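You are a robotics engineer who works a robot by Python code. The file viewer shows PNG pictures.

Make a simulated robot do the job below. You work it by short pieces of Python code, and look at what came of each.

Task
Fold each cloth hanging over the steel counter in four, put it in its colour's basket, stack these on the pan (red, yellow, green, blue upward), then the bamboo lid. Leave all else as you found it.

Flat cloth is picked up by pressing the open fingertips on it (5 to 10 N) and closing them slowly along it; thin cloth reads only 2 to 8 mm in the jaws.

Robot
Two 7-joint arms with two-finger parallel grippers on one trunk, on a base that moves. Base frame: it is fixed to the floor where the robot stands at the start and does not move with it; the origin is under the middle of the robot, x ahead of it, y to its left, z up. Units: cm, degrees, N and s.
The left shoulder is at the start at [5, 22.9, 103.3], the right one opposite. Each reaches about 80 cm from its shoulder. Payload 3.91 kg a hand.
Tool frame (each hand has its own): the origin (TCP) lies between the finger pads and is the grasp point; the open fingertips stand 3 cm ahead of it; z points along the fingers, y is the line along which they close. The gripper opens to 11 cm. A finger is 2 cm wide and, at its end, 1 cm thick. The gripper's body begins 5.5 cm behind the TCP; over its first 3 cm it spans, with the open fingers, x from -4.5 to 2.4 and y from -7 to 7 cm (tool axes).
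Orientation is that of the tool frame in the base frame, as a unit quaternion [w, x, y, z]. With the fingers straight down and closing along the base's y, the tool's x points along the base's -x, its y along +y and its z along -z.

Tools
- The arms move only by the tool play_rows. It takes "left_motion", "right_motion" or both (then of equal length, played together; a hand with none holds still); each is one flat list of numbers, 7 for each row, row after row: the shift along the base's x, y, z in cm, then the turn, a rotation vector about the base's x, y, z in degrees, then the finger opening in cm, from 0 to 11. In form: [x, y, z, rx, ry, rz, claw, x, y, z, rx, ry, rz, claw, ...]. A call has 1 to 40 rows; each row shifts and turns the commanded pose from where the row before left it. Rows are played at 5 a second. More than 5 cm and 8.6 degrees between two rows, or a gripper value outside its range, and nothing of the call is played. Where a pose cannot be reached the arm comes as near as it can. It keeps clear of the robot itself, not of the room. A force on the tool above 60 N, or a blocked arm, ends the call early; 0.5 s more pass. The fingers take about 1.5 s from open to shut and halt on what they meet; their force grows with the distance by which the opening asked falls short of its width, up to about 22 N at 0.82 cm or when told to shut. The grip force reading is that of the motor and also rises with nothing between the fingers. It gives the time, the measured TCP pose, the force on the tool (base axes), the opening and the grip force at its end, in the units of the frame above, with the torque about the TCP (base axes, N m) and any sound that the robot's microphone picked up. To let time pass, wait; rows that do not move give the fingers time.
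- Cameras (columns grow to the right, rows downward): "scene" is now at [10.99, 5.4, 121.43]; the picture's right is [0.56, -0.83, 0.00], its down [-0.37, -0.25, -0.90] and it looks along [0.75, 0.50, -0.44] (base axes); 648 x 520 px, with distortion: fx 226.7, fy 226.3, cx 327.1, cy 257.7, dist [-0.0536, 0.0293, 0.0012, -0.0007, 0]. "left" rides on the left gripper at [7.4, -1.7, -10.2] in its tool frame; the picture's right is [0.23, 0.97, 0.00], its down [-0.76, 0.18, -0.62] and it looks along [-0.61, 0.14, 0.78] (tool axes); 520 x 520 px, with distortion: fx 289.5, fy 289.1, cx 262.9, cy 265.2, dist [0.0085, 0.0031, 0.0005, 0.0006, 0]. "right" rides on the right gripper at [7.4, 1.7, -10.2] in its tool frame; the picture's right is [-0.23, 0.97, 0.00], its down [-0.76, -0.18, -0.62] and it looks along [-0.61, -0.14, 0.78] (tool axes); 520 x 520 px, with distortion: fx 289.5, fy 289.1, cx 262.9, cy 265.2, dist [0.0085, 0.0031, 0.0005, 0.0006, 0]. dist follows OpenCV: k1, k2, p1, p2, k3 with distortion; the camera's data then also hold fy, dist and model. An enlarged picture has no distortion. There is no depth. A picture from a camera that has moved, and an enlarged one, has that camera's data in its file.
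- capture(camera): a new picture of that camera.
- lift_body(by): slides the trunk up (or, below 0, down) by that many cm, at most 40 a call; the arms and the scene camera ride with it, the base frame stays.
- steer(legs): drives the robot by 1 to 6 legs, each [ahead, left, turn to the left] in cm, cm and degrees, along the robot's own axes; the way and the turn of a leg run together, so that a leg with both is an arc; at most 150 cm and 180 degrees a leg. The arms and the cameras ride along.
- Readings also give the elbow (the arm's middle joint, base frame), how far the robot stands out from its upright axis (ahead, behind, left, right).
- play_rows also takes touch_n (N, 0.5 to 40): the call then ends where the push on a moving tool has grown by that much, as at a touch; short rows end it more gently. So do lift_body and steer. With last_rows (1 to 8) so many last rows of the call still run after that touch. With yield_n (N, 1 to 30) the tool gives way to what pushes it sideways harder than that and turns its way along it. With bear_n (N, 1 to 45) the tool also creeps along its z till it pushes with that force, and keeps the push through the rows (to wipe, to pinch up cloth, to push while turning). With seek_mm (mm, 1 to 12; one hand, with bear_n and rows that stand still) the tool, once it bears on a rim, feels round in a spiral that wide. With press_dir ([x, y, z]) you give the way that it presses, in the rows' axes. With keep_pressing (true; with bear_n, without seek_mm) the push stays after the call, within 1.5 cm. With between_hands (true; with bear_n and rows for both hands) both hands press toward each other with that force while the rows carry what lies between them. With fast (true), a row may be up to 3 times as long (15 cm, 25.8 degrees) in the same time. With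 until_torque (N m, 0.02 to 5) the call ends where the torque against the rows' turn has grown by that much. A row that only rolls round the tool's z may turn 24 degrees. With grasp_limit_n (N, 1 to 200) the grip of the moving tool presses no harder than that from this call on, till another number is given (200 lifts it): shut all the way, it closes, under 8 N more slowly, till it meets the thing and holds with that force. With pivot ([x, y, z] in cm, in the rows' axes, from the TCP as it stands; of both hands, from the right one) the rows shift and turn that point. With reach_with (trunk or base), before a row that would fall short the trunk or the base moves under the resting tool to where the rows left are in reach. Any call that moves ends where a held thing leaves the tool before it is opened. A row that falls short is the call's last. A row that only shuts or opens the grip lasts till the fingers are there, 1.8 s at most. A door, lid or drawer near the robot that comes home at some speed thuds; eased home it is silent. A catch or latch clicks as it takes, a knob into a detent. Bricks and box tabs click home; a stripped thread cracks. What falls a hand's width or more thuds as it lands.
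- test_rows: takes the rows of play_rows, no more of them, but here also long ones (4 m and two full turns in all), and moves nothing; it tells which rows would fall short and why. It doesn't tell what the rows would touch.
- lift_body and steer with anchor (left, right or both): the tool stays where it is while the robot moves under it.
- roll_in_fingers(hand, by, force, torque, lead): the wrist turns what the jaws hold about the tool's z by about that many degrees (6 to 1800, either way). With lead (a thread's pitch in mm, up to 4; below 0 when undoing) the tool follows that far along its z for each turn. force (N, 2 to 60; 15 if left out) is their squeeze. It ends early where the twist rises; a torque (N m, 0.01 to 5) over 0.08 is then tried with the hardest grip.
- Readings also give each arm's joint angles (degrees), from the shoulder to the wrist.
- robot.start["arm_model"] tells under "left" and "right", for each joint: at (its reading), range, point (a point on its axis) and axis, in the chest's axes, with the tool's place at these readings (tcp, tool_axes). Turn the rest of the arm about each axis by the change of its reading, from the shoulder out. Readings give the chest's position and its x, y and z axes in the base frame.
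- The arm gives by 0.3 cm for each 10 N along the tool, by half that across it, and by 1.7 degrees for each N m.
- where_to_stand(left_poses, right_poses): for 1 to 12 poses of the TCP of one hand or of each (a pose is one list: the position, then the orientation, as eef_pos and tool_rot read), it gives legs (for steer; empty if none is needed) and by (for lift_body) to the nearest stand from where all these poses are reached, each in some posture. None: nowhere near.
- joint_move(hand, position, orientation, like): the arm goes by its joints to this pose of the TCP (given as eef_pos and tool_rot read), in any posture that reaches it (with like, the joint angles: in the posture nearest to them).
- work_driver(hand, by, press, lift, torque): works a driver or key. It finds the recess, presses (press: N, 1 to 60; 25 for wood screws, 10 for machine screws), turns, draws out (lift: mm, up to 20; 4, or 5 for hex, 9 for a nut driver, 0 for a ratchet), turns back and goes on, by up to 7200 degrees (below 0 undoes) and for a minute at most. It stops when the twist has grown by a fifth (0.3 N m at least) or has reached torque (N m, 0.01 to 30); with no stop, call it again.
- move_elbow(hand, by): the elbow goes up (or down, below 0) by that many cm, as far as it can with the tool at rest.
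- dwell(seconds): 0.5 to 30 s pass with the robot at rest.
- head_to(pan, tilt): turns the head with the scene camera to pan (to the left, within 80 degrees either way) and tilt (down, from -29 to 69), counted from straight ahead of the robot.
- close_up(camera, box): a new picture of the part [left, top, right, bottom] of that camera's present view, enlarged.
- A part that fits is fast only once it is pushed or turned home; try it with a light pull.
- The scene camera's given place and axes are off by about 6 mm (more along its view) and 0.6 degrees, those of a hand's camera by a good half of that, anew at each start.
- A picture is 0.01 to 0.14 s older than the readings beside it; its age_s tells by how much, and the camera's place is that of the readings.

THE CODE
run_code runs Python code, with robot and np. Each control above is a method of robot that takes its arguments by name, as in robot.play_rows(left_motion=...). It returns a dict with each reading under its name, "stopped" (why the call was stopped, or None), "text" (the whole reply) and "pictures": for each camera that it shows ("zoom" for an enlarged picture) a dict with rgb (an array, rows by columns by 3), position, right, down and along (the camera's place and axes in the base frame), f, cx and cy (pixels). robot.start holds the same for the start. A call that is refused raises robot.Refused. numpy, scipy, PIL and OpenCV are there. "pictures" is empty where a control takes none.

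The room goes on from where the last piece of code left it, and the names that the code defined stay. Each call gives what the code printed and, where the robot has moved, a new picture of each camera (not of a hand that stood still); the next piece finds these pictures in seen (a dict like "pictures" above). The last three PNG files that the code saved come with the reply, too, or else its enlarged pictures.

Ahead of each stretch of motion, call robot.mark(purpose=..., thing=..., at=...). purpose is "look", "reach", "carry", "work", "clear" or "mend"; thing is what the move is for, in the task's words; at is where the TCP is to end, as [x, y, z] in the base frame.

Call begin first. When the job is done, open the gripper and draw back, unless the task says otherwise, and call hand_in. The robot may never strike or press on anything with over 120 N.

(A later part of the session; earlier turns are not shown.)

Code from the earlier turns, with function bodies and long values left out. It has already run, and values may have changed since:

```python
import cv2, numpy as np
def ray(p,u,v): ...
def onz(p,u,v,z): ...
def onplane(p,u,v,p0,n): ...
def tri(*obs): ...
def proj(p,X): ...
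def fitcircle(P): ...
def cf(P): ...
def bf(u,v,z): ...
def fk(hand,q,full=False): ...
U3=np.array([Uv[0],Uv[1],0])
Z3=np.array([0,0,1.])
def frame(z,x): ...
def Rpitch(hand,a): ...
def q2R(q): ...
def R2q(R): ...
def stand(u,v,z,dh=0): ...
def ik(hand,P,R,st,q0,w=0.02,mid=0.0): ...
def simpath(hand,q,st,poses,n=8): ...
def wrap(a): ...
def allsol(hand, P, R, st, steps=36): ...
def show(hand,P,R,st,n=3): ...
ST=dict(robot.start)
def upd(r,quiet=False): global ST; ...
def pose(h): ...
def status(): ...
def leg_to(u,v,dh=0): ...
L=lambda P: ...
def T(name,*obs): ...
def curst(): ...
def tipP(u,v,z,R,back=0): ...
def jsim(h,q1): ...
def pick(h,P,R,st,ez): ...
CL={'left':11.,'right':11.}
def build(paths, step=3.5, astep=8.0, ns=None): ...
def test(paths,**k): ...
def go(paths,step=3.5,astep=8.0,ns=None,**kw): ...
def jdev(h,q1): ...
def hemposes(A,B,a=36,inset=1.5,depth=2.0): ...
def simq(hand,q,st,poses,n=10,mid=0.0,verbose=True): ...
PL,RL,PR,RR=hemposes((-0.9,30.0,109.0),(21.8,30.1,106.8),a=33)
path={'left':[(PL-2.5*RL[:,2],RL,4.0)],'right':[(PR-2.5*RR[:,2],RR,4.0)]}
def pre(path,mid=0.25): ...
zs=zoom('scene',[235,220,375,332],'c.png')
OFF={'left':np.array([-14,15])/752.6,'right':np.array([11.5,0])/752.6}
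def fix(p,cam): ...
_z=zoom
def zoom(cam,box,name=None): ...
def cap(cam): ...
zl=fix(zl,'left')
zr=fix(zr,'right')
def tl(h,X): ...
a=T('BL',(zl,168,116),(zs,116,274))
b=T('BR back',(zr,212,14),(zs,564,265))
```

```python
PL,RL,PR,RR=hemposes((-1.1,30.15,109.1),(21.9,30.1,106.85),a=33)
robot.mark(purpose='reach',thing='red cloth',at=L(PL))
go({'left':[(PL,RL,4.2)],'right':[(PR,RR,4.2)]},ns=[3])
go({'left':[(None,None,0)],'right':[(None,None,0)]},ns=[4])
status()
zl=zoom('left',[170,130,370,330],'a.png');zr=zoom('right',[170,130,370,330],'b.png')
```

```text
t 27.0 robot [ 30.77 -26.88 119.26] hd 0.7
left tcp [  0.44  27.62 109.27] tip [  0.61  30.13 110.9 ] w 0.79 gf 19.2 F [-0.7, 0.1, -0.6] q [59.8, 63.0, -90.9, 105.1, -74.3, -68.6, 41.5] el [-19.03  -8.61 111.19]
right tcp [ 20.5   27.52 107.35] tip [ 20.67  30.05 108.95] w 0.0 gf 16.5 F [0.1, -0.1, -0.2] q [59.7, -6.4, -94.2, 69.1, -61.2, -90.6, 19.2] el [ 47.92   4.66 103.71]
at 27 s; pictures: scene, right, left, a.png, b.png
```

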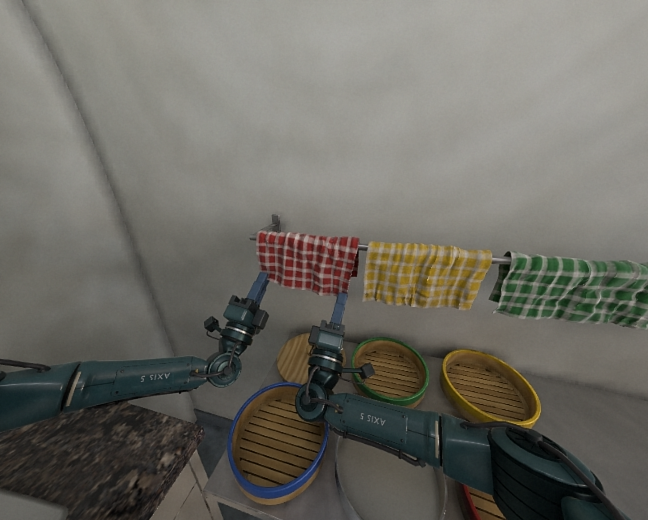

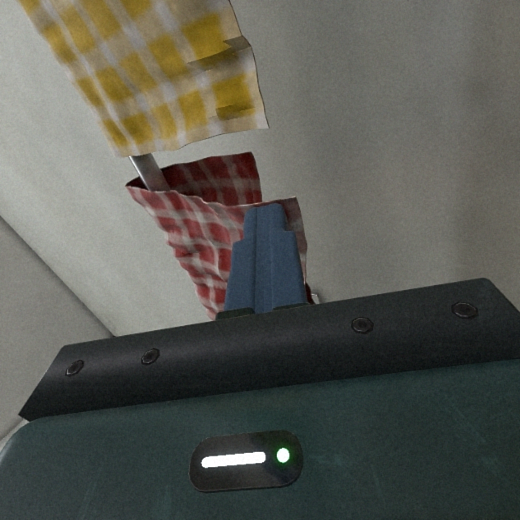

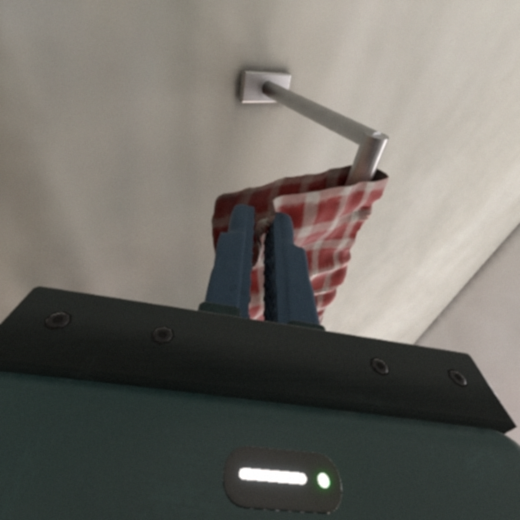

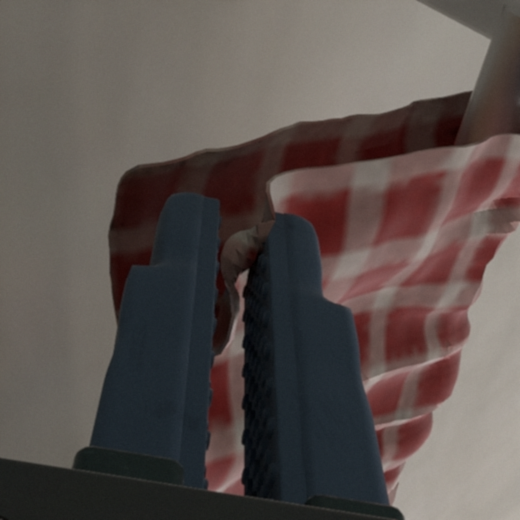

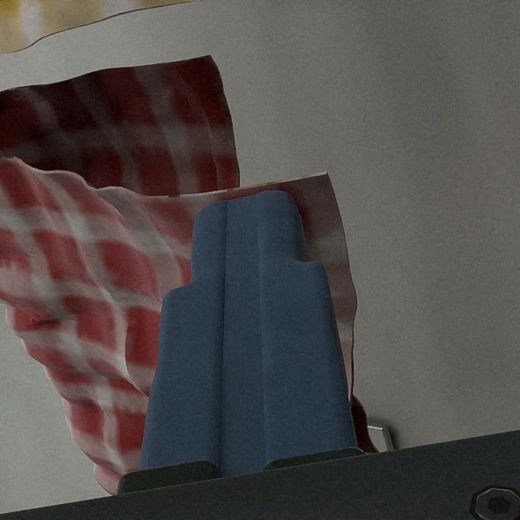

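```python
def hemposes(A,B,a=36,inset=1.6,depth=2.3,deep=1.0,aR=None):
    A=bf(*A);B=bf(*B);e=(B-A)/np.linalg.norm(B-A);up=Z3-e*(e@Z3);up/=np.linalg.norm(up);fw=np.cross(up,e)
    zz=lambda a:np.cos(np.radians(a))*fw+np.sin(np.radians(a))*up
    z=zz(a);z2=zz(aR or a)
    return A+inset*e+depth*up+deep*fw-3*z,frame(z,-e),B-inset*e+depth*up+deep*fw-3*z2,frame(z2,e)
PL,RL,PR,RR=hemposes((-1.1,30.15,109.1),(21.9,30.1,106.85),a=41)
path={'left':[(PL-2.2*RL[:,2]-[0,0,0.2],RL,4.4)],'right':[(PR-2.8*RR[:,2]-[0,0,0.2],RR,4.4)]}
pre(path)
print('wrist',cf(path['left'][0][0]-19*RL[:,2]),cf(path['right'][0][0]-19*RR[:,2]))
robot.mark(purpose='mend',thing='red cloth',at=L(PL))
go({'left':[(None,None,3)]+path['left'],'right':[(None,None,3)]+path['right']},ns=[1,4]);status()
zl=zoom('left',[170,130,370,330],'a.png');zr=zoom('right',[170,130,370,330],'b.png');zs=zoom('scene',[235,220,375,332],'c.png')
```

```text
left [ 55.  59. -90.  97. -84. -76.  47.] 0.0 elbow [-17.8   -7.68 109.16] min z 109.2
  right [ 55. -10. -94.  58. -73. -92.  26.] 0.0 elbow [ 46.02   2.99 101.92] min z 101.9
wrist [-0.87 12.89 95.23] [18.91 12.39 92.9 ]
t 28.8 robot [ 30.77 -26.88 119.26] hd 0.7
left tcp [  0.48  27.21 107.64] tip [  0.67  29.47 109.6 ] w 4.4 gf 0.1 F [-0.4, 0.3, -0.2] q [56.7, 58.6, -91.5, 97.3, -83.6, -76.7, 47.5] el [-17.82  -7.42 109.4 ]
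right tcp [ 20.1   26.78 105.21] tip [ 20.29  29.03 107.19] w 4.42 gf 0.1 F [0.0, -0.3, 0.0] q [57.4, -10.5, -98.4, 57.2, -69.1, -94.3, 27.3] el [ 45.78   3.58 102.8 ]
at 29 s; pictures: scene, right, left, a.png, b.png, c.png
```

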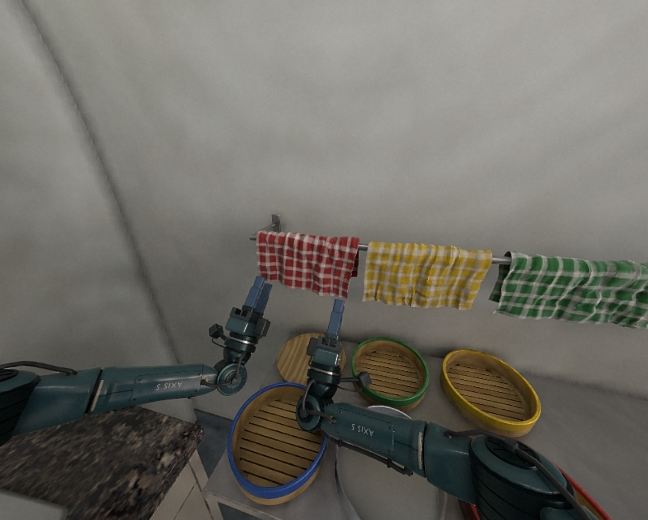

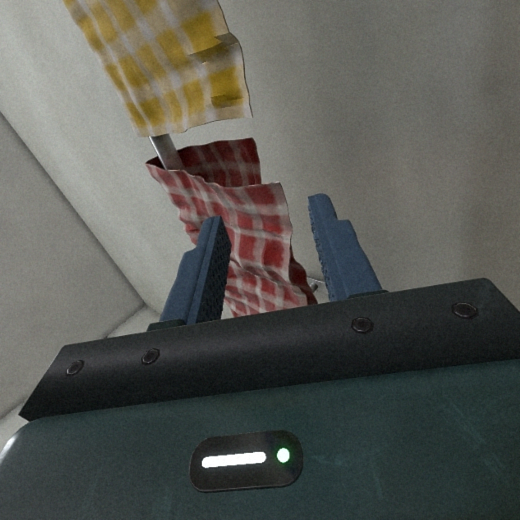

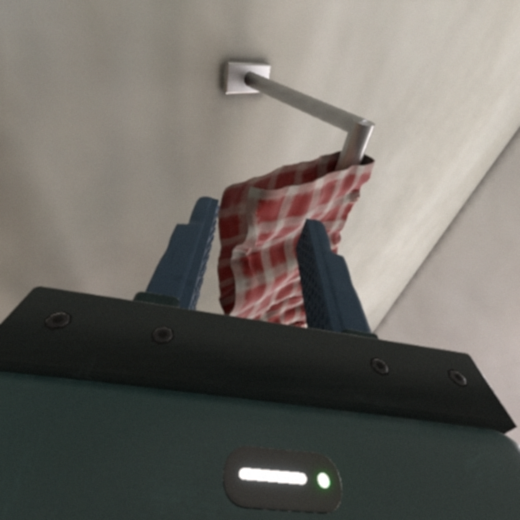

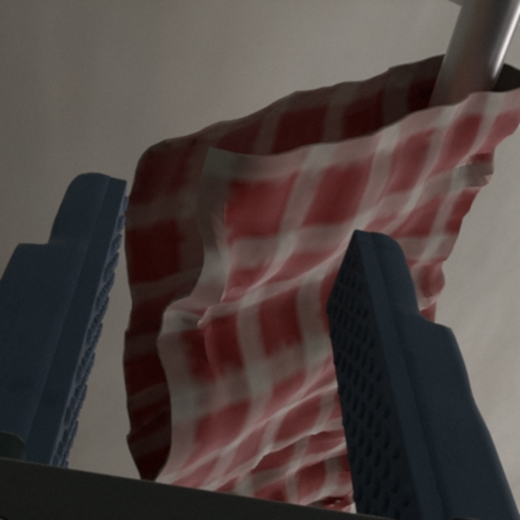

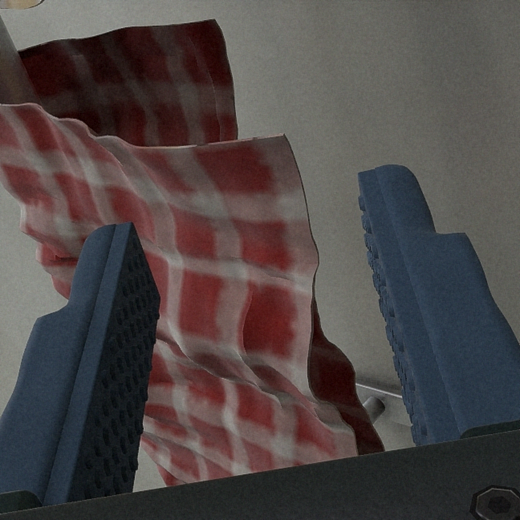

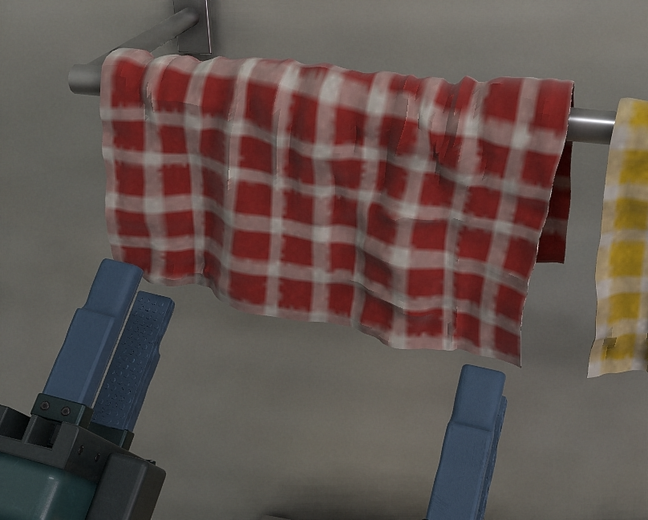

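```python
b=T('BR',(zr,285,135),(zs,521,367));print(tl('right',b))
for u in(-1.1,-0.5): 
    a=cf(onplane(zl,209,148,bf(u,0,0),U3));print(a,tl('left',a))
print([cf(onplane(zl,142,152,bf(u,0,0),U3)) for u in(-0.5,0,0.5,1)])
```

```text
BR [ 21.81  30.39 106.84] [0.12, 0.12]
[1.55 1.05 3.88]
[ -1.1   30.3  109.35] [ 1.74 -0.86  3.35]
[ -0.5   31.18 110.17] [ 1.22 -0.78  4.58]
[array([ -0.5 ,  31.59, 108.79]), array([  0.  ,  32.35, 109.37]), array([  0.5 ,  33.11, 109.95]), array([  1.  ,  33.87, 110.53])]
at 29 s; pictures: none, as the robot has not moved
```

```python
robot.mark(purpose='reach',thing='red cloth',at=L(PL))
go({'left':[(PL+0.1*RL[:,2],RL,4.2),(None,None,0)],'right':[(PR+0.3*RR[:,2],RR,4.2),(None,None,0)]},ns=[4,5])
status()
zl=zoom('left',[170,130,370,330],'a.png');zr=zoom('right',[170,130,370,330],'b.png');zs=zoom('scene',[235,220,375,332],'c.png')
```

```text
t 32.2 robot [ 30.77 -26.88 119.36] hd 0.7
left tcp [  0.52  29.04 109.33] tip [  0.71  31.3  111.29] w 0.2 gf 12.3 F [-1.0, -0.1, -0.8] q [60.0, 57.5, -91.7, 95.5, -81.6, -74.3, 47.9] el [-17.39  -6.51 110.11]
right tcp [ 20.41  29.   107.59] tip [ 20.61  31.27 109.55] w 0.18 gf 21.8 F [-0.1, -0.1, -0.1] q [60.9, -10.2, -97.2, 56.8, -65.9, -91.8, 27.8] el [ 45.86   4.5  104.5 ]
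at 32 s; pictures: scene, right, left, a.png, b.png, c.png
```

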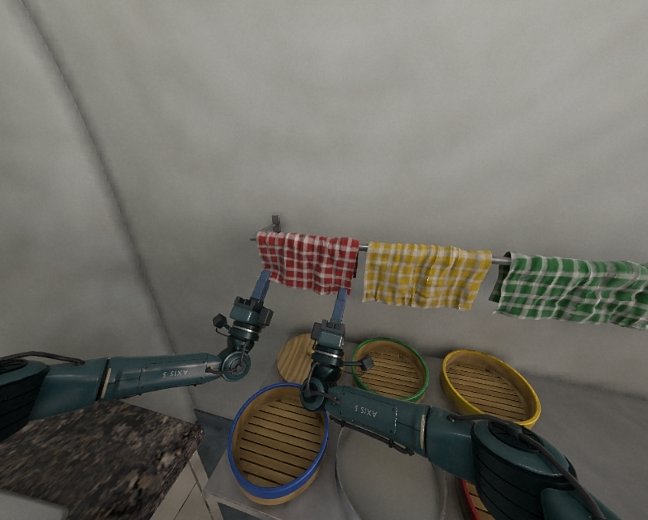

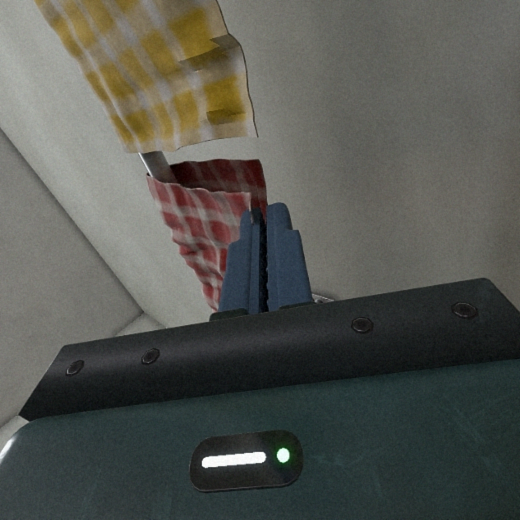

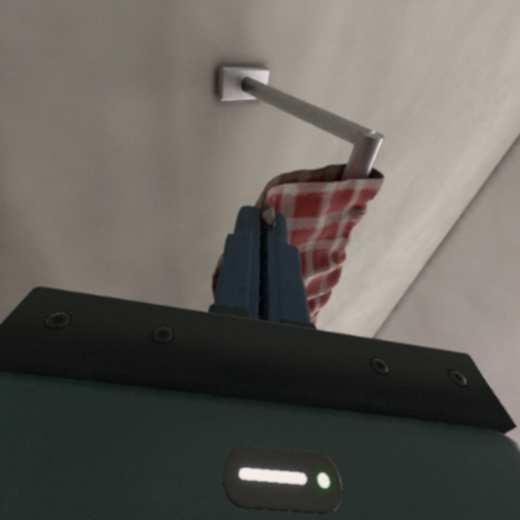

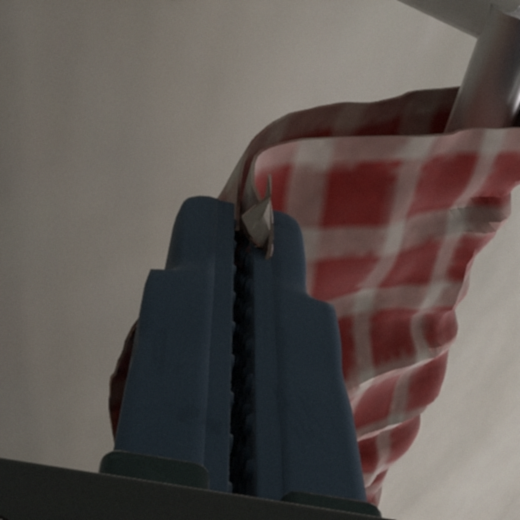

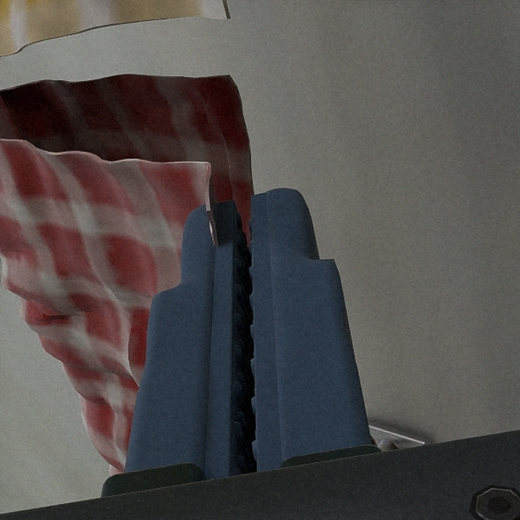

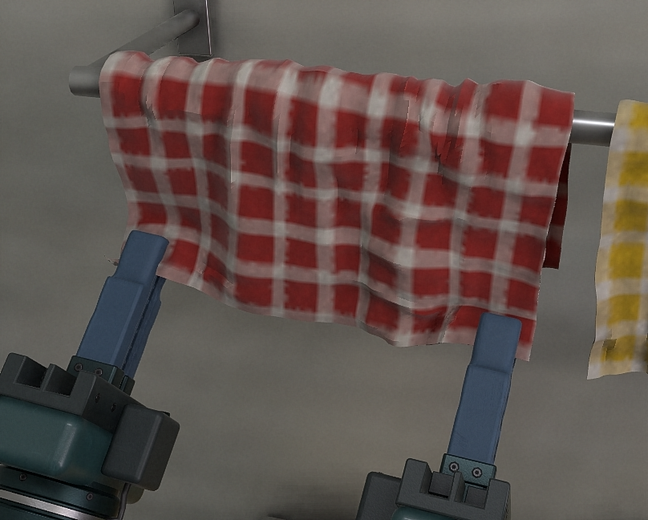

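```python
def both(uL,uR,v,z,a,c=None,vR=None,zR=None):
    RL,RR=Rpitch('left',a),Rpitch('right',a)
    return (tipP(uL,v,z,RL),RL,c),(tipP(uR,v if vR is None else vR,z if zR is None else zR,RR),RR,c)
def mk(*w): return {'left':[x[0] for x in w],'right':[x[1] for x in w]}
path=mk(both(0.7,21,25,113,25,zR=112),both(0.9,21.4,21,121,-5),both(1.2,22,20,131,-35))
pre(path);test(path)
robot.mark(purpose='carry',thing='red cloth',at=L(path['right'][-1][0]))
go({h:path[h][:1] for h in path},step=1.6);status()
zl=zoom('left',[140,100,400,360],'a.png');zs=zoom('scene',[215,200,395,344],'c.png')
```

```text
left [ 59.  73. -89. 124. -62. -68.  33.] 0.0 elbow [-21.3  -12.83 113.68] min z 110.5
  left [ 82.  86. -72. 143.  18. -57. -11.] 0.59 elbow [-23.05 -18.49 119.45] min z 114.5
  left [109.  65. -60. 118.  77. -94. -42.] 0.13 elbow [-19.78  -9.03 125.11] min z 119.7
  right [ 58.  -1. -90.  92. -57. -92.  -2.] 0.0 elbow [ 51.07   4.64 103.01] min z 103.0
  right [  62.  -11.  -65.  110.  -28. -108.  -36.] 0.0 elbow [ 45.41   5.09 105.83] min z 103.1
  right [ 111.   -5.  -64.   89.   52. -114.  -12.] 4.15 elbow [ 48.93   6.73 131.1 ] min z 106.7
11 rows: every row is in reach
t 34.0 robot [ 30.77 -26.88 119.39] hd 0.6
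left tcp [  0.7   22.37 111.78] tip [  0.72  25.09 113.04] w 0.2 gf 12.7 F [0.8, 0.5, 0.7] q [59.7, 72.9, -89.3, 124.1, -61.4, -67.9, 33.5] el [-21.32 -12.81 113.82]
right tcp [ 20.97  22.34 110.77] tip [ 20.97  25.06 112.04] w 0.18 gf 21.5 F [0.0, 0.0, -0.2] q [61.8, -0.7, -93.3, 91.6, -53.3, -94.6, -0.2] el [ 50.95   5.53 104.6 ]
at 34 s; pictures: scene, right, left, a.png, c.png
```

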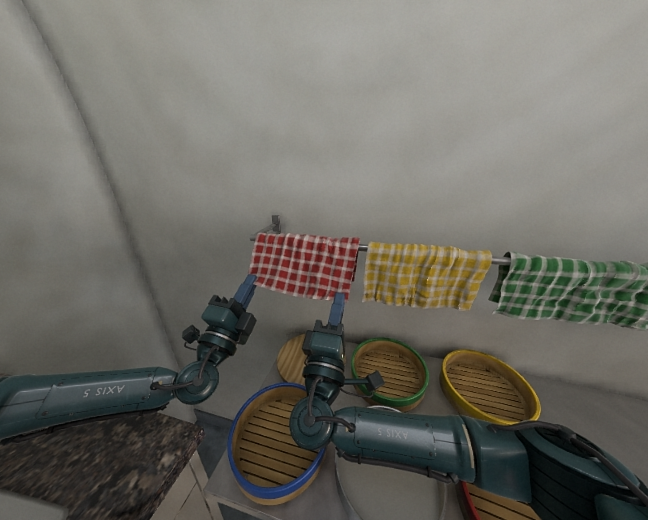

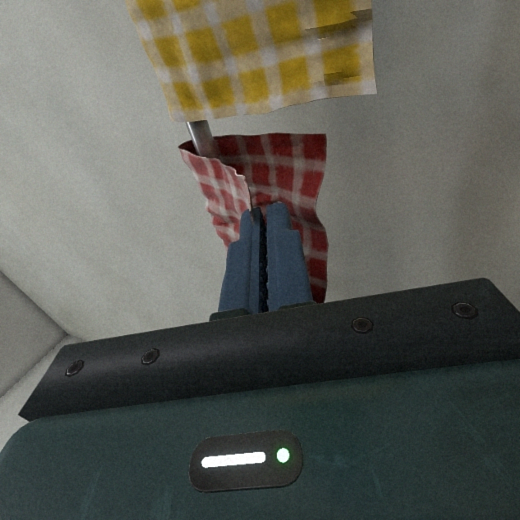

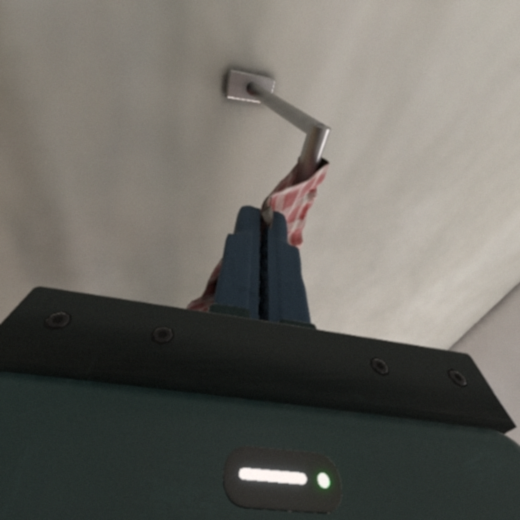

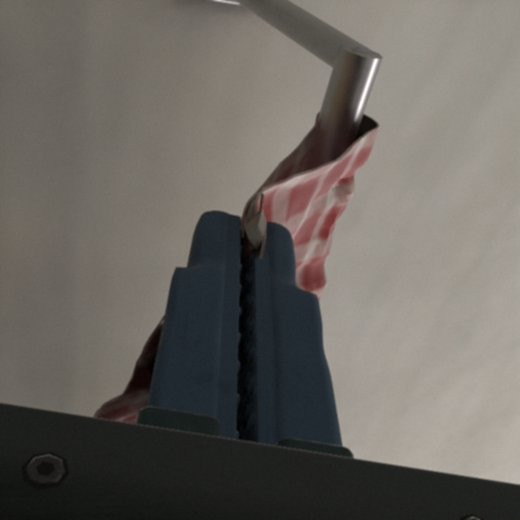

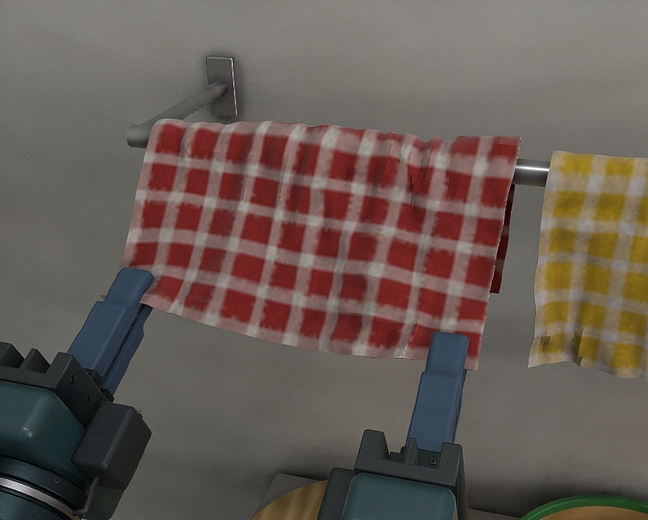

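```python
robot.mark(purpose='mend',thing='red cloth',at=L(PL))
RL=Rpitch('left',38)
path={'left':[(None,None,2.5),(tipP(0.7,26.5,109.6,RL),RL,4.2)]}
pre(path);print('wrist',cf(path['left'][1][0]-19*RL[:,2]))
go(path,ns=[2,4]);status()
zl=zoom('left',[150,100,390,340],'a.png');zs=zoom('scene',[225,210,375,330],'c.png')
```

```text
left [ 58.  73. -88. 124. -62. -68.  33.] 0.0 elbow [-21.32 -12.93 113.65] min z 113.7
  left [ 52.  62. -88. 107. -80. -78.  45.] 0.0 elbow [-18.77  -9.49 109.35] min z 109.3
wrist [ 0.7   9.16 96.06]
t 36.4 robot [ 30.77 -26.88 119.39] hd 0.7
left tcp [  0.68  24.06 107.7 ] tip [  0.68  26.42 109.56] w 4.2 gf 0.0 F [-1.1, 0.1, -0.4] q [53.8, 62.0, -90.8, 106.6, -79.4, -79.4, 45.1] el [-18.77  -9.22 109.7 ]
right tcp [ 20.95  22.26 110.81] tip [ 20.95  24.98 112.08] w 0.18 gf 21.8 F [-0.1, -0.4, 0.0] q [61.8, -0.7, -93.4, 91.7, -53.4, -94.7, -0.1] el [ 50.95   5.53 104.6 ]
at 37 s; pictures: scene, left, a.png, c.png
```

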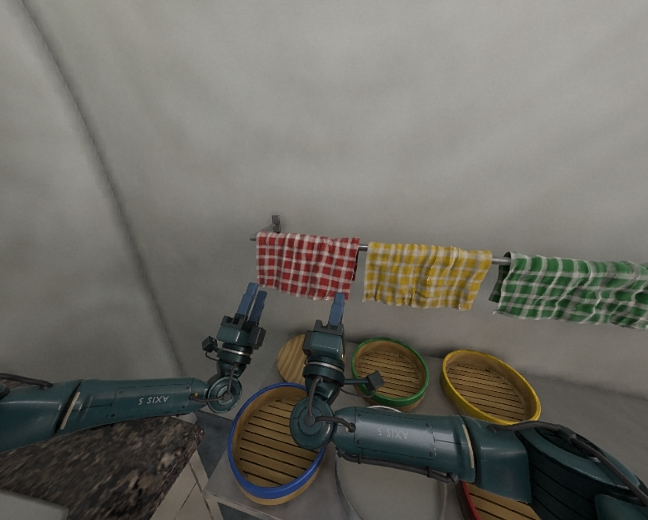

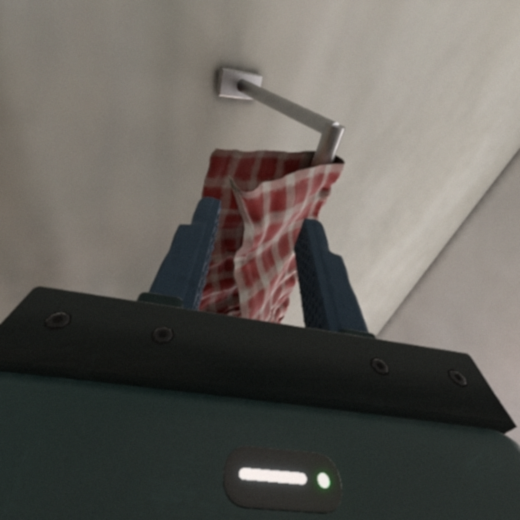

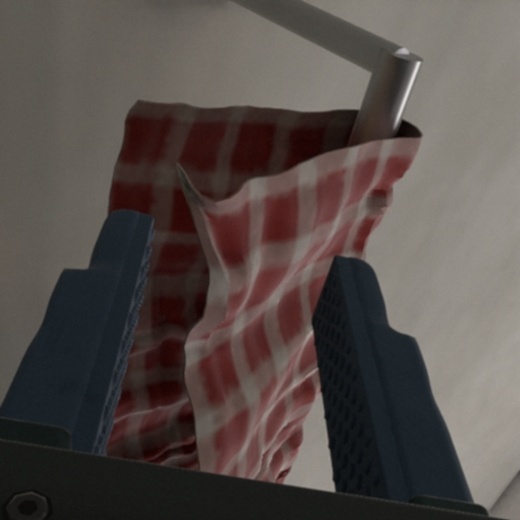

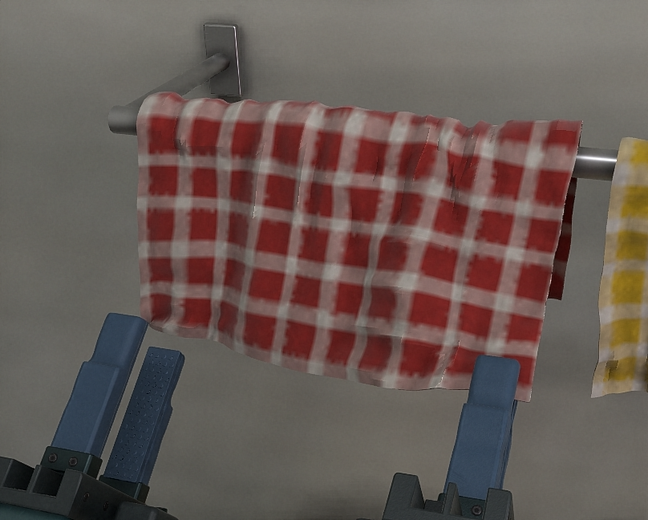

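```python
zs2=zoom('scene',[245,255,295,295],'c.png')
a=T('BL',(zl,178,162),(zs,149,323));print(tl('left',a))
a=T('kink',(zl,212,204),(zs,141,314));print(tl('left',a))
print([cf(onplane(zl,137,101,bf(u,0,0),U3)) for u in(-1,-0.5,0,0.5)])
a=T('hem',(zl,187,345),(zs,245,355));print(tl('left',a))
a=T('hem',(zl,218,270),(zs,205,337));print(tl('left',a))
```

```text
BL [ -0.84  28.68 108.78] [0.3, 0.3]
[ 1.52 -2.    4.3 ]
kink [ -0.39  27.85 109.65] [0.09, 0.09]
[ 1.07 -0.81  4.19]
[array([ -1.  ,  32.65, 110.25]), array([ -0.5 ,  34.  , 111.13]), array([  0.  ,  35.35, 112.02]), array([  0.5,  36.7, 112.9])]
hem [  5.06  27.75 108.99] [1.26, 1.26]
[-4.38 -1.28  3.7 ]
hem [  2.56  27.84 109.53] [1.17, 1.17]
[-1.88 -0.9   4.1 ]
at 38 s; pictures: c.png
```

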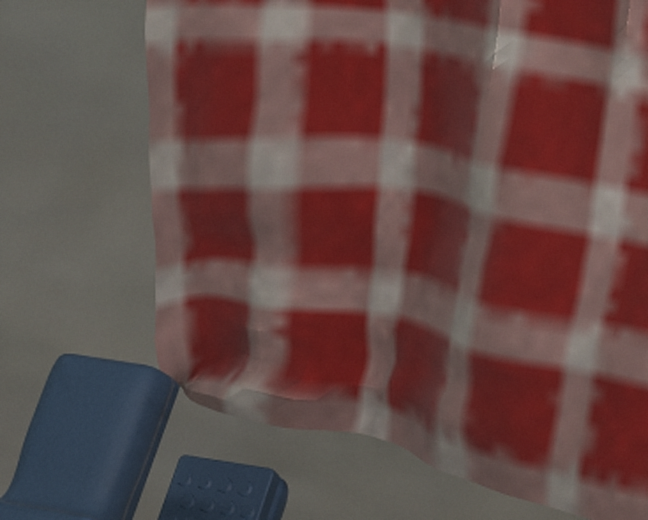

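```python
RL=Rpitch('left',42)
path={'left':[(tipP(0.9,28.0,109.4,RL),RL,4.5),(tipP(0.9,29.2,111.2,RL),RL,4.3),(None,None,0)]}
robot.mark(purpose='reach',thing='red cloth',at=L(path['left'][1][0]))
go(path,ns=[3,3,5]);status()
zl=zoom('left',[150,100,390,340],'a.png');zs=zoom('scene',[225,210,375,330],'c.png')
```

```text
t 42.3 robot [ 30.77 -26.88 119.37] hd 0.7
left tcp [  0.86  26.99 109.17] tip [  0.86  29.22 111.18] w 0.18 gf 22.3 F [-1.0, -0.1, -0.9] q [57.2, 57.8, -90.5, 99.6, -80.2, -79.1, 47.8] el [-17.54  -7.   109.51]
right tcp [ 20.96  22.28 110.79] tip [ 20.96  25.   112.06] w 0.18 gf 22.1 F [0.0, -0.4, 0.0] q [61.8, -0.7, -93.4, 91.7, -53.3, -94.7, -0.2] el [ 50.95   5.53 104.6 ]
at 42 s; pictures: scene, left, a.png, c.png
```

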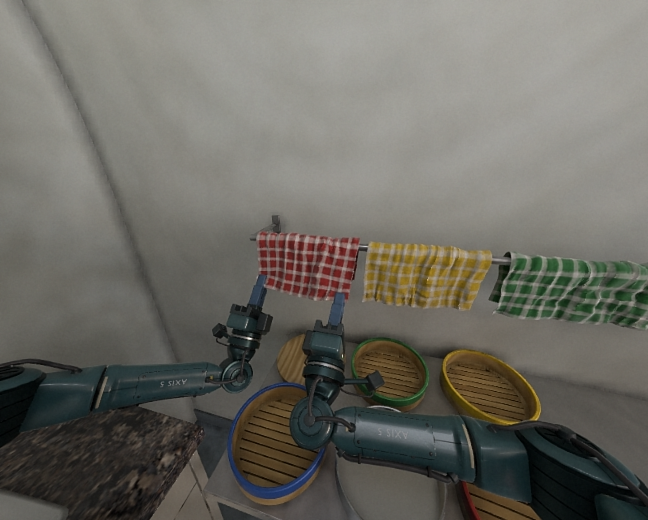

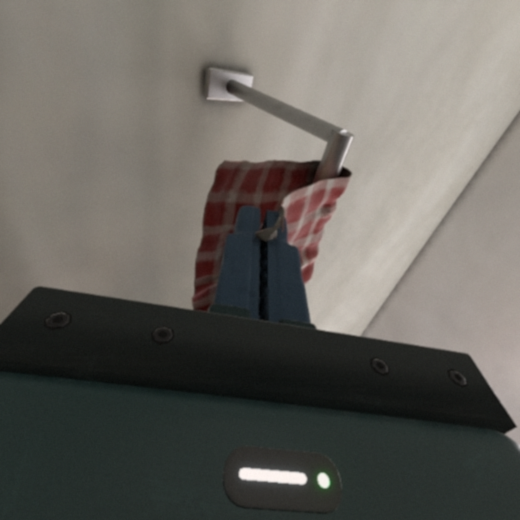

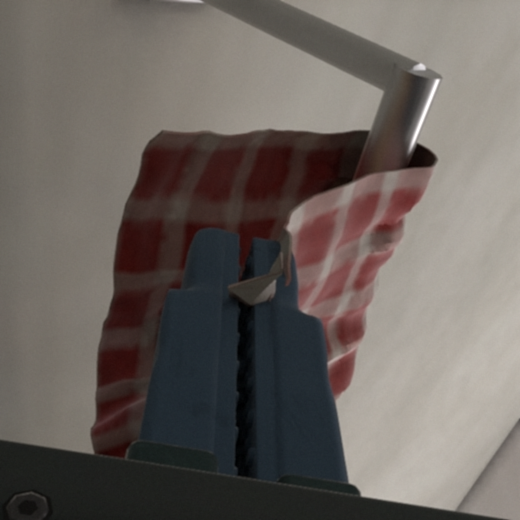

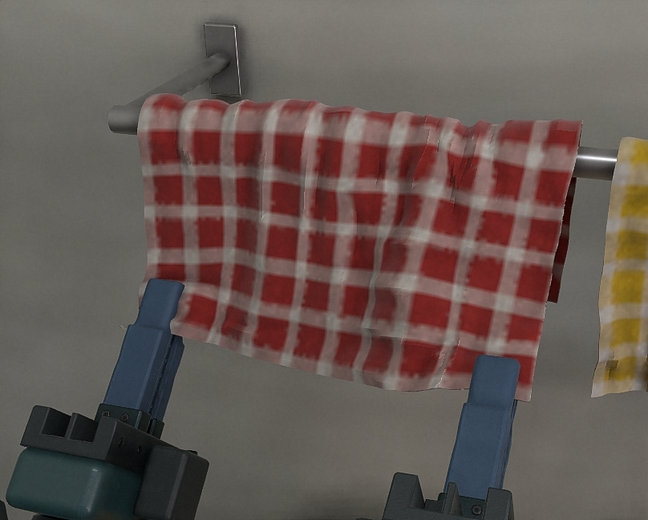

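```python
path=mk(both(0.8,21.1,24.5,115,25),both(1.0,21.7,21.5,133,0))
pre(path);r=test(path)
if 'short' not in r['text']:
    robot.mark(purpose='carry',thing='red cloth',at=L(bf(96,12,108)))
    go(path,step=2.6);status()
    upd(robot.steer(legs=[leg_to(33,-39)]));status()
```

```text
left [ 60.  75. -87. 127. -59. -67.  31.] 0.0 elbow [-21.62 -13.49 114.37] min z 110.0
  left [ 97.  80. -63. 136.  38. -64. -24.] 0.0 elbow [-22.42 -15.15 121.14] min z 115.4
  right [ 60.  -0. -88.  96. -55. -92.  -7.] 0.0 elbow [ 51.12   5.26 104.05] min z 104.1
  right [  77.  -15.  -55.  104.  -21. -108.  -43.] 0.0 elbow [ 43.51   7.19 113.77] min z 104.6
9 rows: every row is in reach
t 45.1 robot [ 30.77 -26.88 119.35] hd 0.7
left tcp [  1.03  18.46 133.07] tip [  1.03  21.46 133.07] w 0.18 gf 22.5 F [-0.9, 0.6, -1.0] q [99.3, 79.5, -65.4, 136.3, 37.9, -63.9, -24.2] el [-22.42 -15.19 121.39]
right tcp [ 21.69  18.51 132.96] tip [ 21.7   21.51 132.96] w 0.18 gf 21.9 F [-0.3, -0.1, -0.3] q [80.8, -13.0, -57.6, 104.1, -15.9, -110.0, -38.1] el [ 44.77   7.88 115.6 ]
t 47.0 robot [ 32.66 -38.81 119.34] hd -0.4
left tcp [  3.64   6.94 133.01] tip [  3.67   9.94 133.  ] w 0.18 gf 22.1 F [-0.4, -0.1, -0.6] q [99.3, 79.5, -65.4, 136.3, 38.0, -63.9, -24.2] el [-20.22 -26.42 121.39]
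right tcp [ 24.31   6.68 132.96] tip [ 24.35   9.68 132.95] w 0.18 gf 22.4 F [-0.3, 0.0, -0.2] q [80.8, -12.9, -57.6, 104.2, -15.9, -110.1, -38.2] el [ 47.22  -4.28 115.59]
at 47 s; pictures: scene, right, left
```

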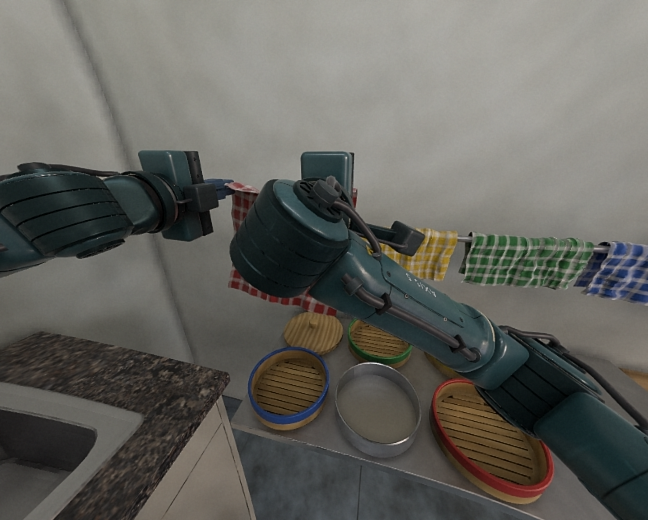

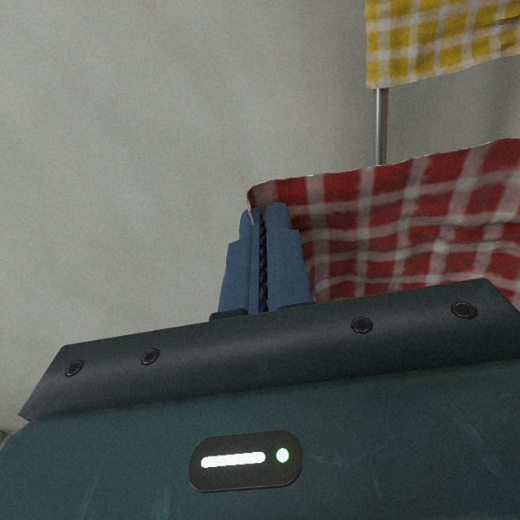

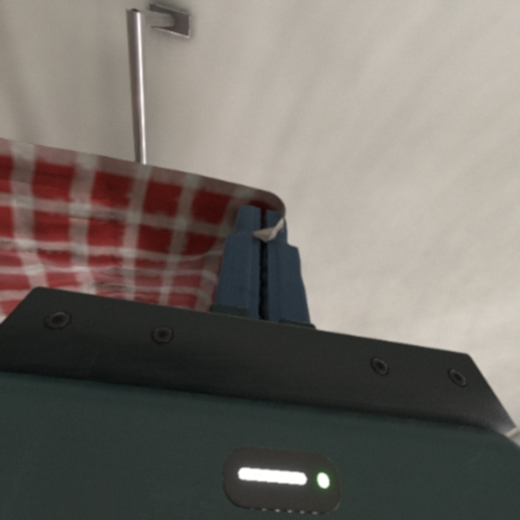

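```python
robot.mark(purpose='carry',thing='red cloth',at=L(tipP(96.5,10,108,Rpitch('right',-50))))
upd(robot.steer(legs=[leg_to(83,-36)]));status()
path=mk(both(65,85.8,12,122,-25),both(75.6,96.4,9,108,-50))
pre(path);r=test(path)
```

```text
t 52.6 robot [ 82.85 -35.99 119.33] hd 0.7
left tcp [ 53.07   9.55 133.03] tip [ 53.07  12.55 133.02] w 0.18 gf 21.9 F [-1.4, 0.8, -0.9] q [99.3, 79.5, -65.4, 136.3, 38.0, -63.9, -24.2] el [ 29.67 -24.1  121.4 ]
right tcp [ 73.75   9.56 132.96] tip [ 73.75  12.56 132.96] w 0.18 gf 21.6 F [-0.4, -0.1, 0.1] q [80.8, -12.9, -57.6, 104.2, -15.9, -110.1, -38.2] el [ 96.79  -1.02 115.6 ]
  left [101.  53. -72. 136.  49. -92. -13.] 0.0 elbow [ 36.12 -11.52 123.77] min z 121.6
  left [ 95.  30. -83. 127.  59. -98.   2.] 0.0 elbow [ 45.71  -3.5  122.1 ] min z 122.1
  right [  47.  -22.  -31.  124.  -32. -114.  -78.] 0.76 elbow [ 92.89  -8.78 101.22] min z 101.2
  right [  24.  -22.  -13.  134.  -29. -114.  -97.] 2.99 elbow [ 93.54 -17.45  93.91] min z 93.9
10 rows: every row is in reach
at 53 s; pictures: scene, right, left
```

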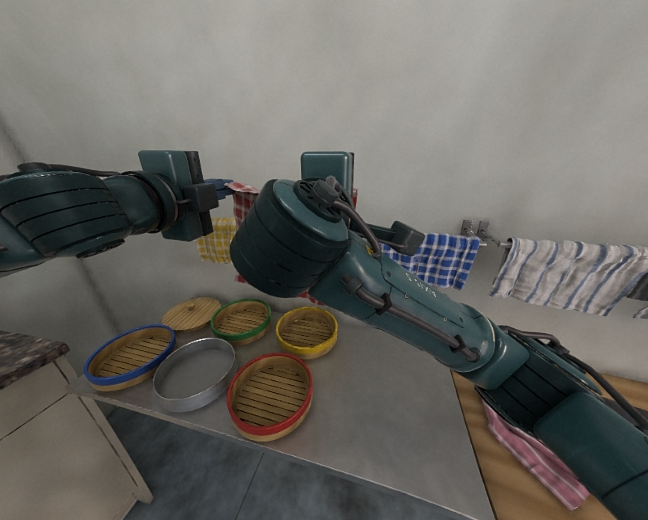

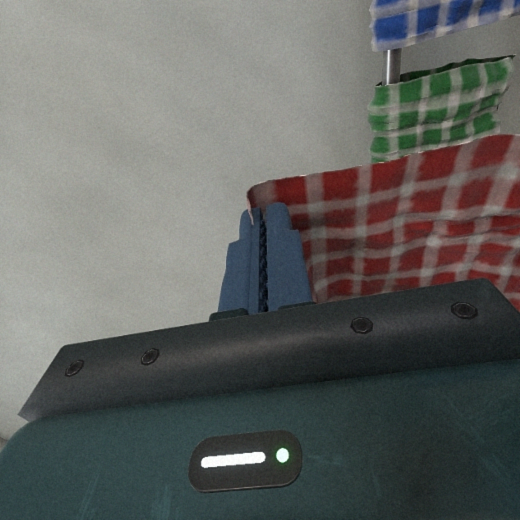

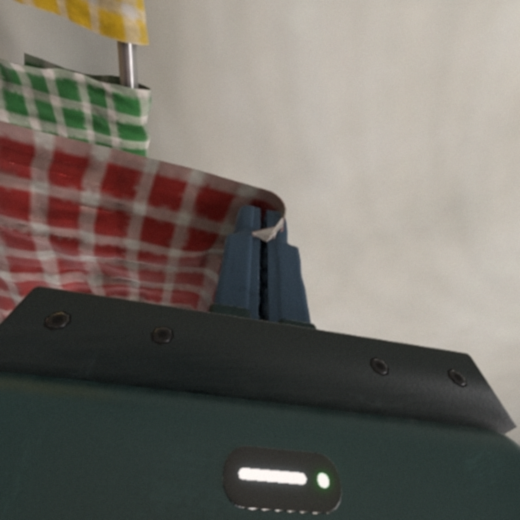

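```python
rest=[both(75.6,96.4,22,92,-50),both(75.6,96.4,12,82,-50)]
for w in ([both(74,94.8,16,128,-8),both(75.6,96.4,12,118,-35),both(75.6,96.4,9,108,-50)],
          [both(68,88.8,18,131,-10),both(75.6,96.4,17,124,-35),both(75.6,96.4,9,108,-50)],
          [both(70,90.8,14,118,-10),both(75.6,96.4,9,108,-40)]):
    p=mk(*w,*rest);pre({'right':p['right']});print()
pre({'left':p['left']})
```

```text
right [  65.   19.  -37.  130.    4. -106.  -49.] 0.0 elbow [114.19  -2.76 108.27] min z 108.3
  right [  76.   34.  -49.  132.   42. -114.  -24.] 0.01 elbow [121.53  -4.29 114.19] min z 107.8
  right [  72.   40.  -58.  134.   51. -109.  -14.] 0.0 elbow [123.85  -6.22 112.62] min z 112.6
  right [ 61.  37. -73. 104.  31. -77. -24.] 0.0 elbow [122.38  -7.22 107.34] min z 107.3
  right [ 46.  41. -81. 115.  13. -76. -10.] 0.0 elbow [124.46 -12.28 102.6 ] min z 102.6

  right [  74.    8.  -41.  117.    2. -108.  -48.] 0.0 elbow [108.41  -0.39 112.26] min z 112.3
  right [  80.   27.  -42.  117.   40. -114.  -36.] 0.01 elbow [118.24  -2.29 115.98] min z 111.8
  right [  69.   38.  -55.  134.   49. -112.  -17.] 0.0 elbow [123.17  -6.15 111.2 ] min z 111.2
  right [ 59.  36. -70. 104.  30. -78. -26.] 0.0 elbow [122.09  -7.57 106.3 ] min z 106.3
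  right [ 44.  41. -78. 115.  12. -76. -12.] 0.0 elbow [124.31 -12.95 101.73] min z 101.7

  right [  55.   20.  -52.  134.   -9. -104.  -38.] 0.0 elbow [114.36  -5.38 103.27] min z 103.3
  right [  57.   35.  -50.  140.   30. -114.  -24.] 0.01 elbow [121.79  -7.52 106.03] min z 101.6
  right [ 51.  33. -59. 104.  26. -81. -32.] 0.0 elbow [120.75  -8.79 103.01] min z 103.0
  right [ 35.  39. -67. 115.   9. -77. -20.] 0.0 elbow [123.45 -15.28  98.9 ] min z 98.9

  left [ 88.  43. -82. 138.  13. -96.  -5.] 0.0 elbow [ 40.11  -7.06 118.62] min z 118.6
  left [  85.   29.  -79.  133.   42. -106.    2.] 0.0 elbow [ 46.28  -3.13 117.45] min z 117.5
  left [ 75.  26. -90.  98.  36. -75. -11.] 0.0 elbow [ 47.86  -3.39 111.68] min z 111.7
  left [ 61.  28. -98. 109.  18. -78.   3.] 0.0 elbow [ 46.62  -6.51 105.56] min z 105.6
at 53 s; pictures: none, as the robot has not moved
```

```python
path=mk(both(73,93.8,17,128,-10),both(75.6,96.4,14,118,-35),both(75.6,96.4,10,108,-50))
r=test(path)
go(path,step=3.2)
upd(robot.head_to(pan=-4,tilt=42));status()
```

```text
14 rows: every row is in reach
t 57.7 robot [ 82.87 -35.99 119.4 ] hd 0.7
left tcp [ 75.65   8.09 110.33] tip [ 75.64  10.02 108.04] w 0.18 gf 22.0 F [0.0, 0.5, -0.4] q [89.8, 29.6, -78.4, 125.4, 55.8, -100.8, -1.8] el [ 45.96  -3.25 119.72]
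right tcp [ 96.35   8.12 110.33] tip [ 96.36  10.05 108.03] w 0.18 gf 21.9 F [-0.1, -0.4, -0.1] q [73.5, 39.7, -60.1, 131.7, 50.8, -107.4, -14.9] el [123.96  -6.1  113.2 ]
at 58 s; pictures: scene, right, left
```

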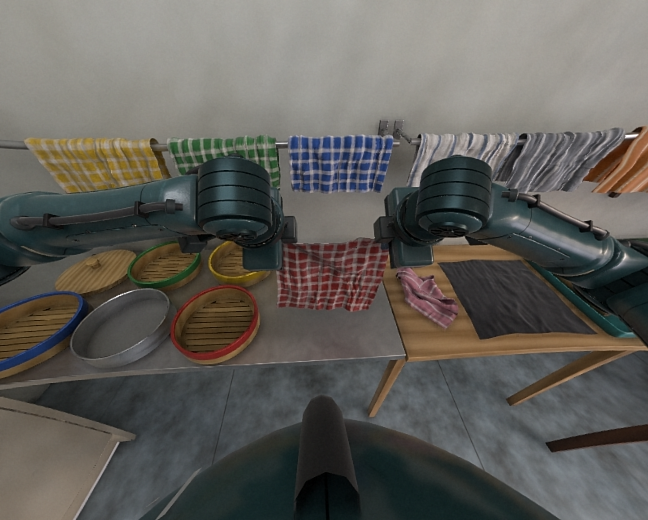

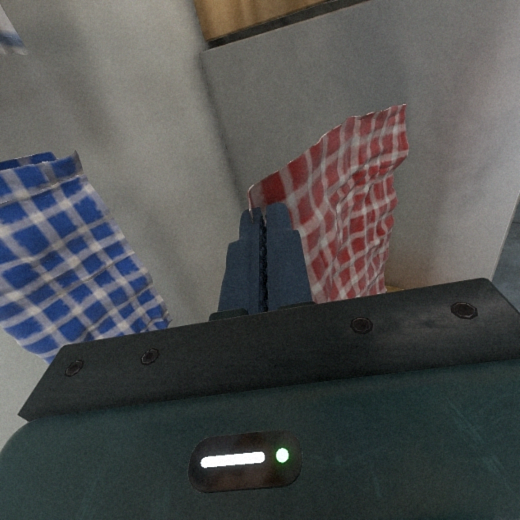

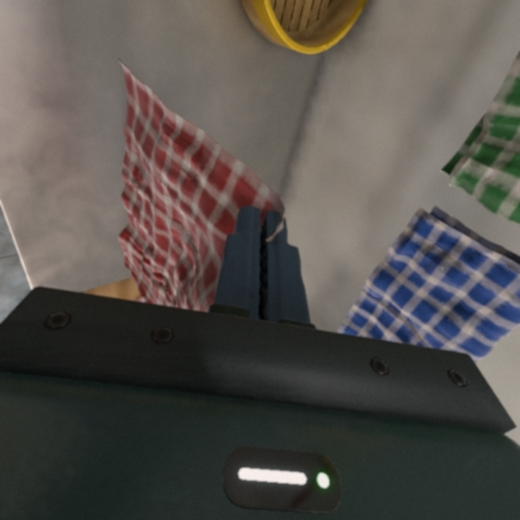

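```python
zs=zoom('scene',[260,215,410,335],'c.png')
zl=zoom('left',[70,40,330,300],'a.png');zr=zoom('right',[210,70,450,310],'b.png')
```

```text
at 58 s; pictures: c.png, a.png, b.png
```

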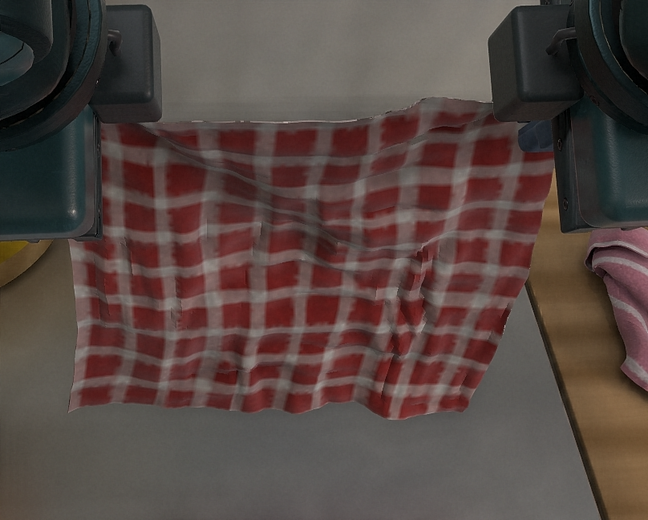

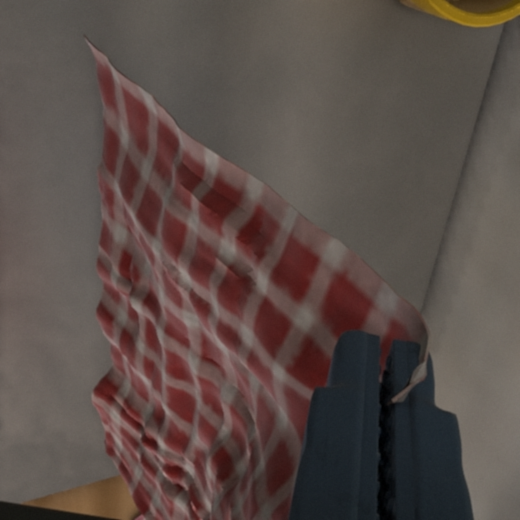

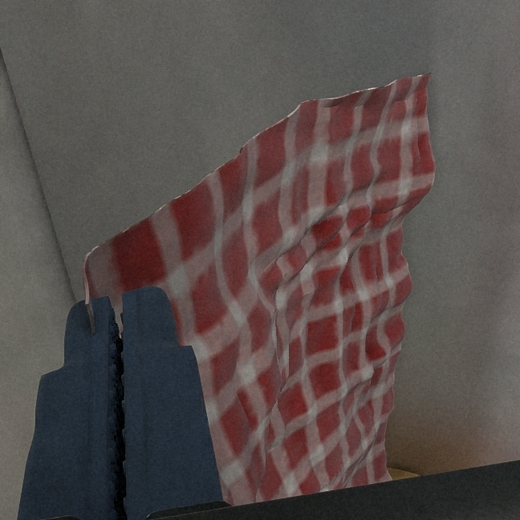

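```python
T('BL',(zs,68,413),(zl,85,37));T('BR',(zs,467,408),(zr,430,73))
S=seen['scene'];R_=fix(seen['right'],'right')
print([cf(onz(S,u,v,80)) for u,v in[(406,357),(200,367),(0,385),(383,283)]])
T('back right corner',(R_,201,52),(cap('scene'),376,253))
print(cf(onz(R_,201,52,80)),cf(onz(R_,365,2,80)))
```

```text
BL [72.33 10.49 86.62] [0.13, 0.13]
BR [96.04 10.79 85.28] [0.49, 0.49]
[array([104.2 ,  -0.54,  80.  ]), array([54.31, -0.16, 80.  ]), array([12.89, -0.3 , 80.  ]), array([104.3 ,  23.87,  80.  ])]
back right corner [103.89  35.44  85.49] [1.94, 1.94]
[104.15  45.08  80.  ] [104.02  17.95  80.  ]
at 58 s; pictures: none, as the robot has not moved
```

```python
path=mk(both(76.2,97,10.8,102.2,-50,zR=103.4),both(76.2,97,17,95.6,-50,zR=96.7),both(76.2,97,24.3,89.2,-50,zR=90.2))
pre(path)
robot.mark(purpose='work',thing='red cloth',at=L(path['right'][-1][0]))
go(path,step=1.5);status()
zs=zoom('scene',[250,225,420,361],'c.png')
```

```text
left [ 87.  29. -88. 124.  48. -94.   2.] 0.0 elbow [ 46.15  -3.18 118.18] min z 118.2
  left [ 82.  28. -94. 110.  41. -81.  -3.] 0.0 elbow [ 46.89  -3.07 115.48] min z 115.5
  left [ 77.  22. -96.  89.  37. -67.  -9.] 0.0 elbow [ 49.69  -2.52 112.4 ] min z 112.4
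  right [ 72.  44. -69. 132.  45. -98. -13.] 0.0 elbow [125.79  -7.76 112.79] min z 112.8
  right [ 68.  43. -76. 118.  37. -84. -17.] 0.0 elbow [125.01  -7.74 110.78] min z 110.8
  right [ 65.  36. -79.  97.  33. -70. -23.] 0.0 elbow [122.06  -6.4  108.63] min z 108.6
t 62.2 robot [ 82.87 -35.99 119.39] hd 0.7
left tcp [76.24 22.33 91.45] tip [76.24 24.26 89.15] w 0.18 gf 22.2 F [-0.7, 0.3, -0.4] q [73.7, 22.6, -92.4, 89.4, 35.4, -69.0, -11.6] el [ 49.55  -2.92 111.02]
right tcp [97.06 22.36 92.38] tip [97.07 24.29 90.08] w 0.18 gf 22.3 F [-0.3, -0.4, 0.1] q [60.7, 35.1, -73.5, 97.1, 30.9, -71.8, -26.1] el [121.75  -6.96 106.9 ]
at 62 s; pictures: scene, right, left, c.png
```

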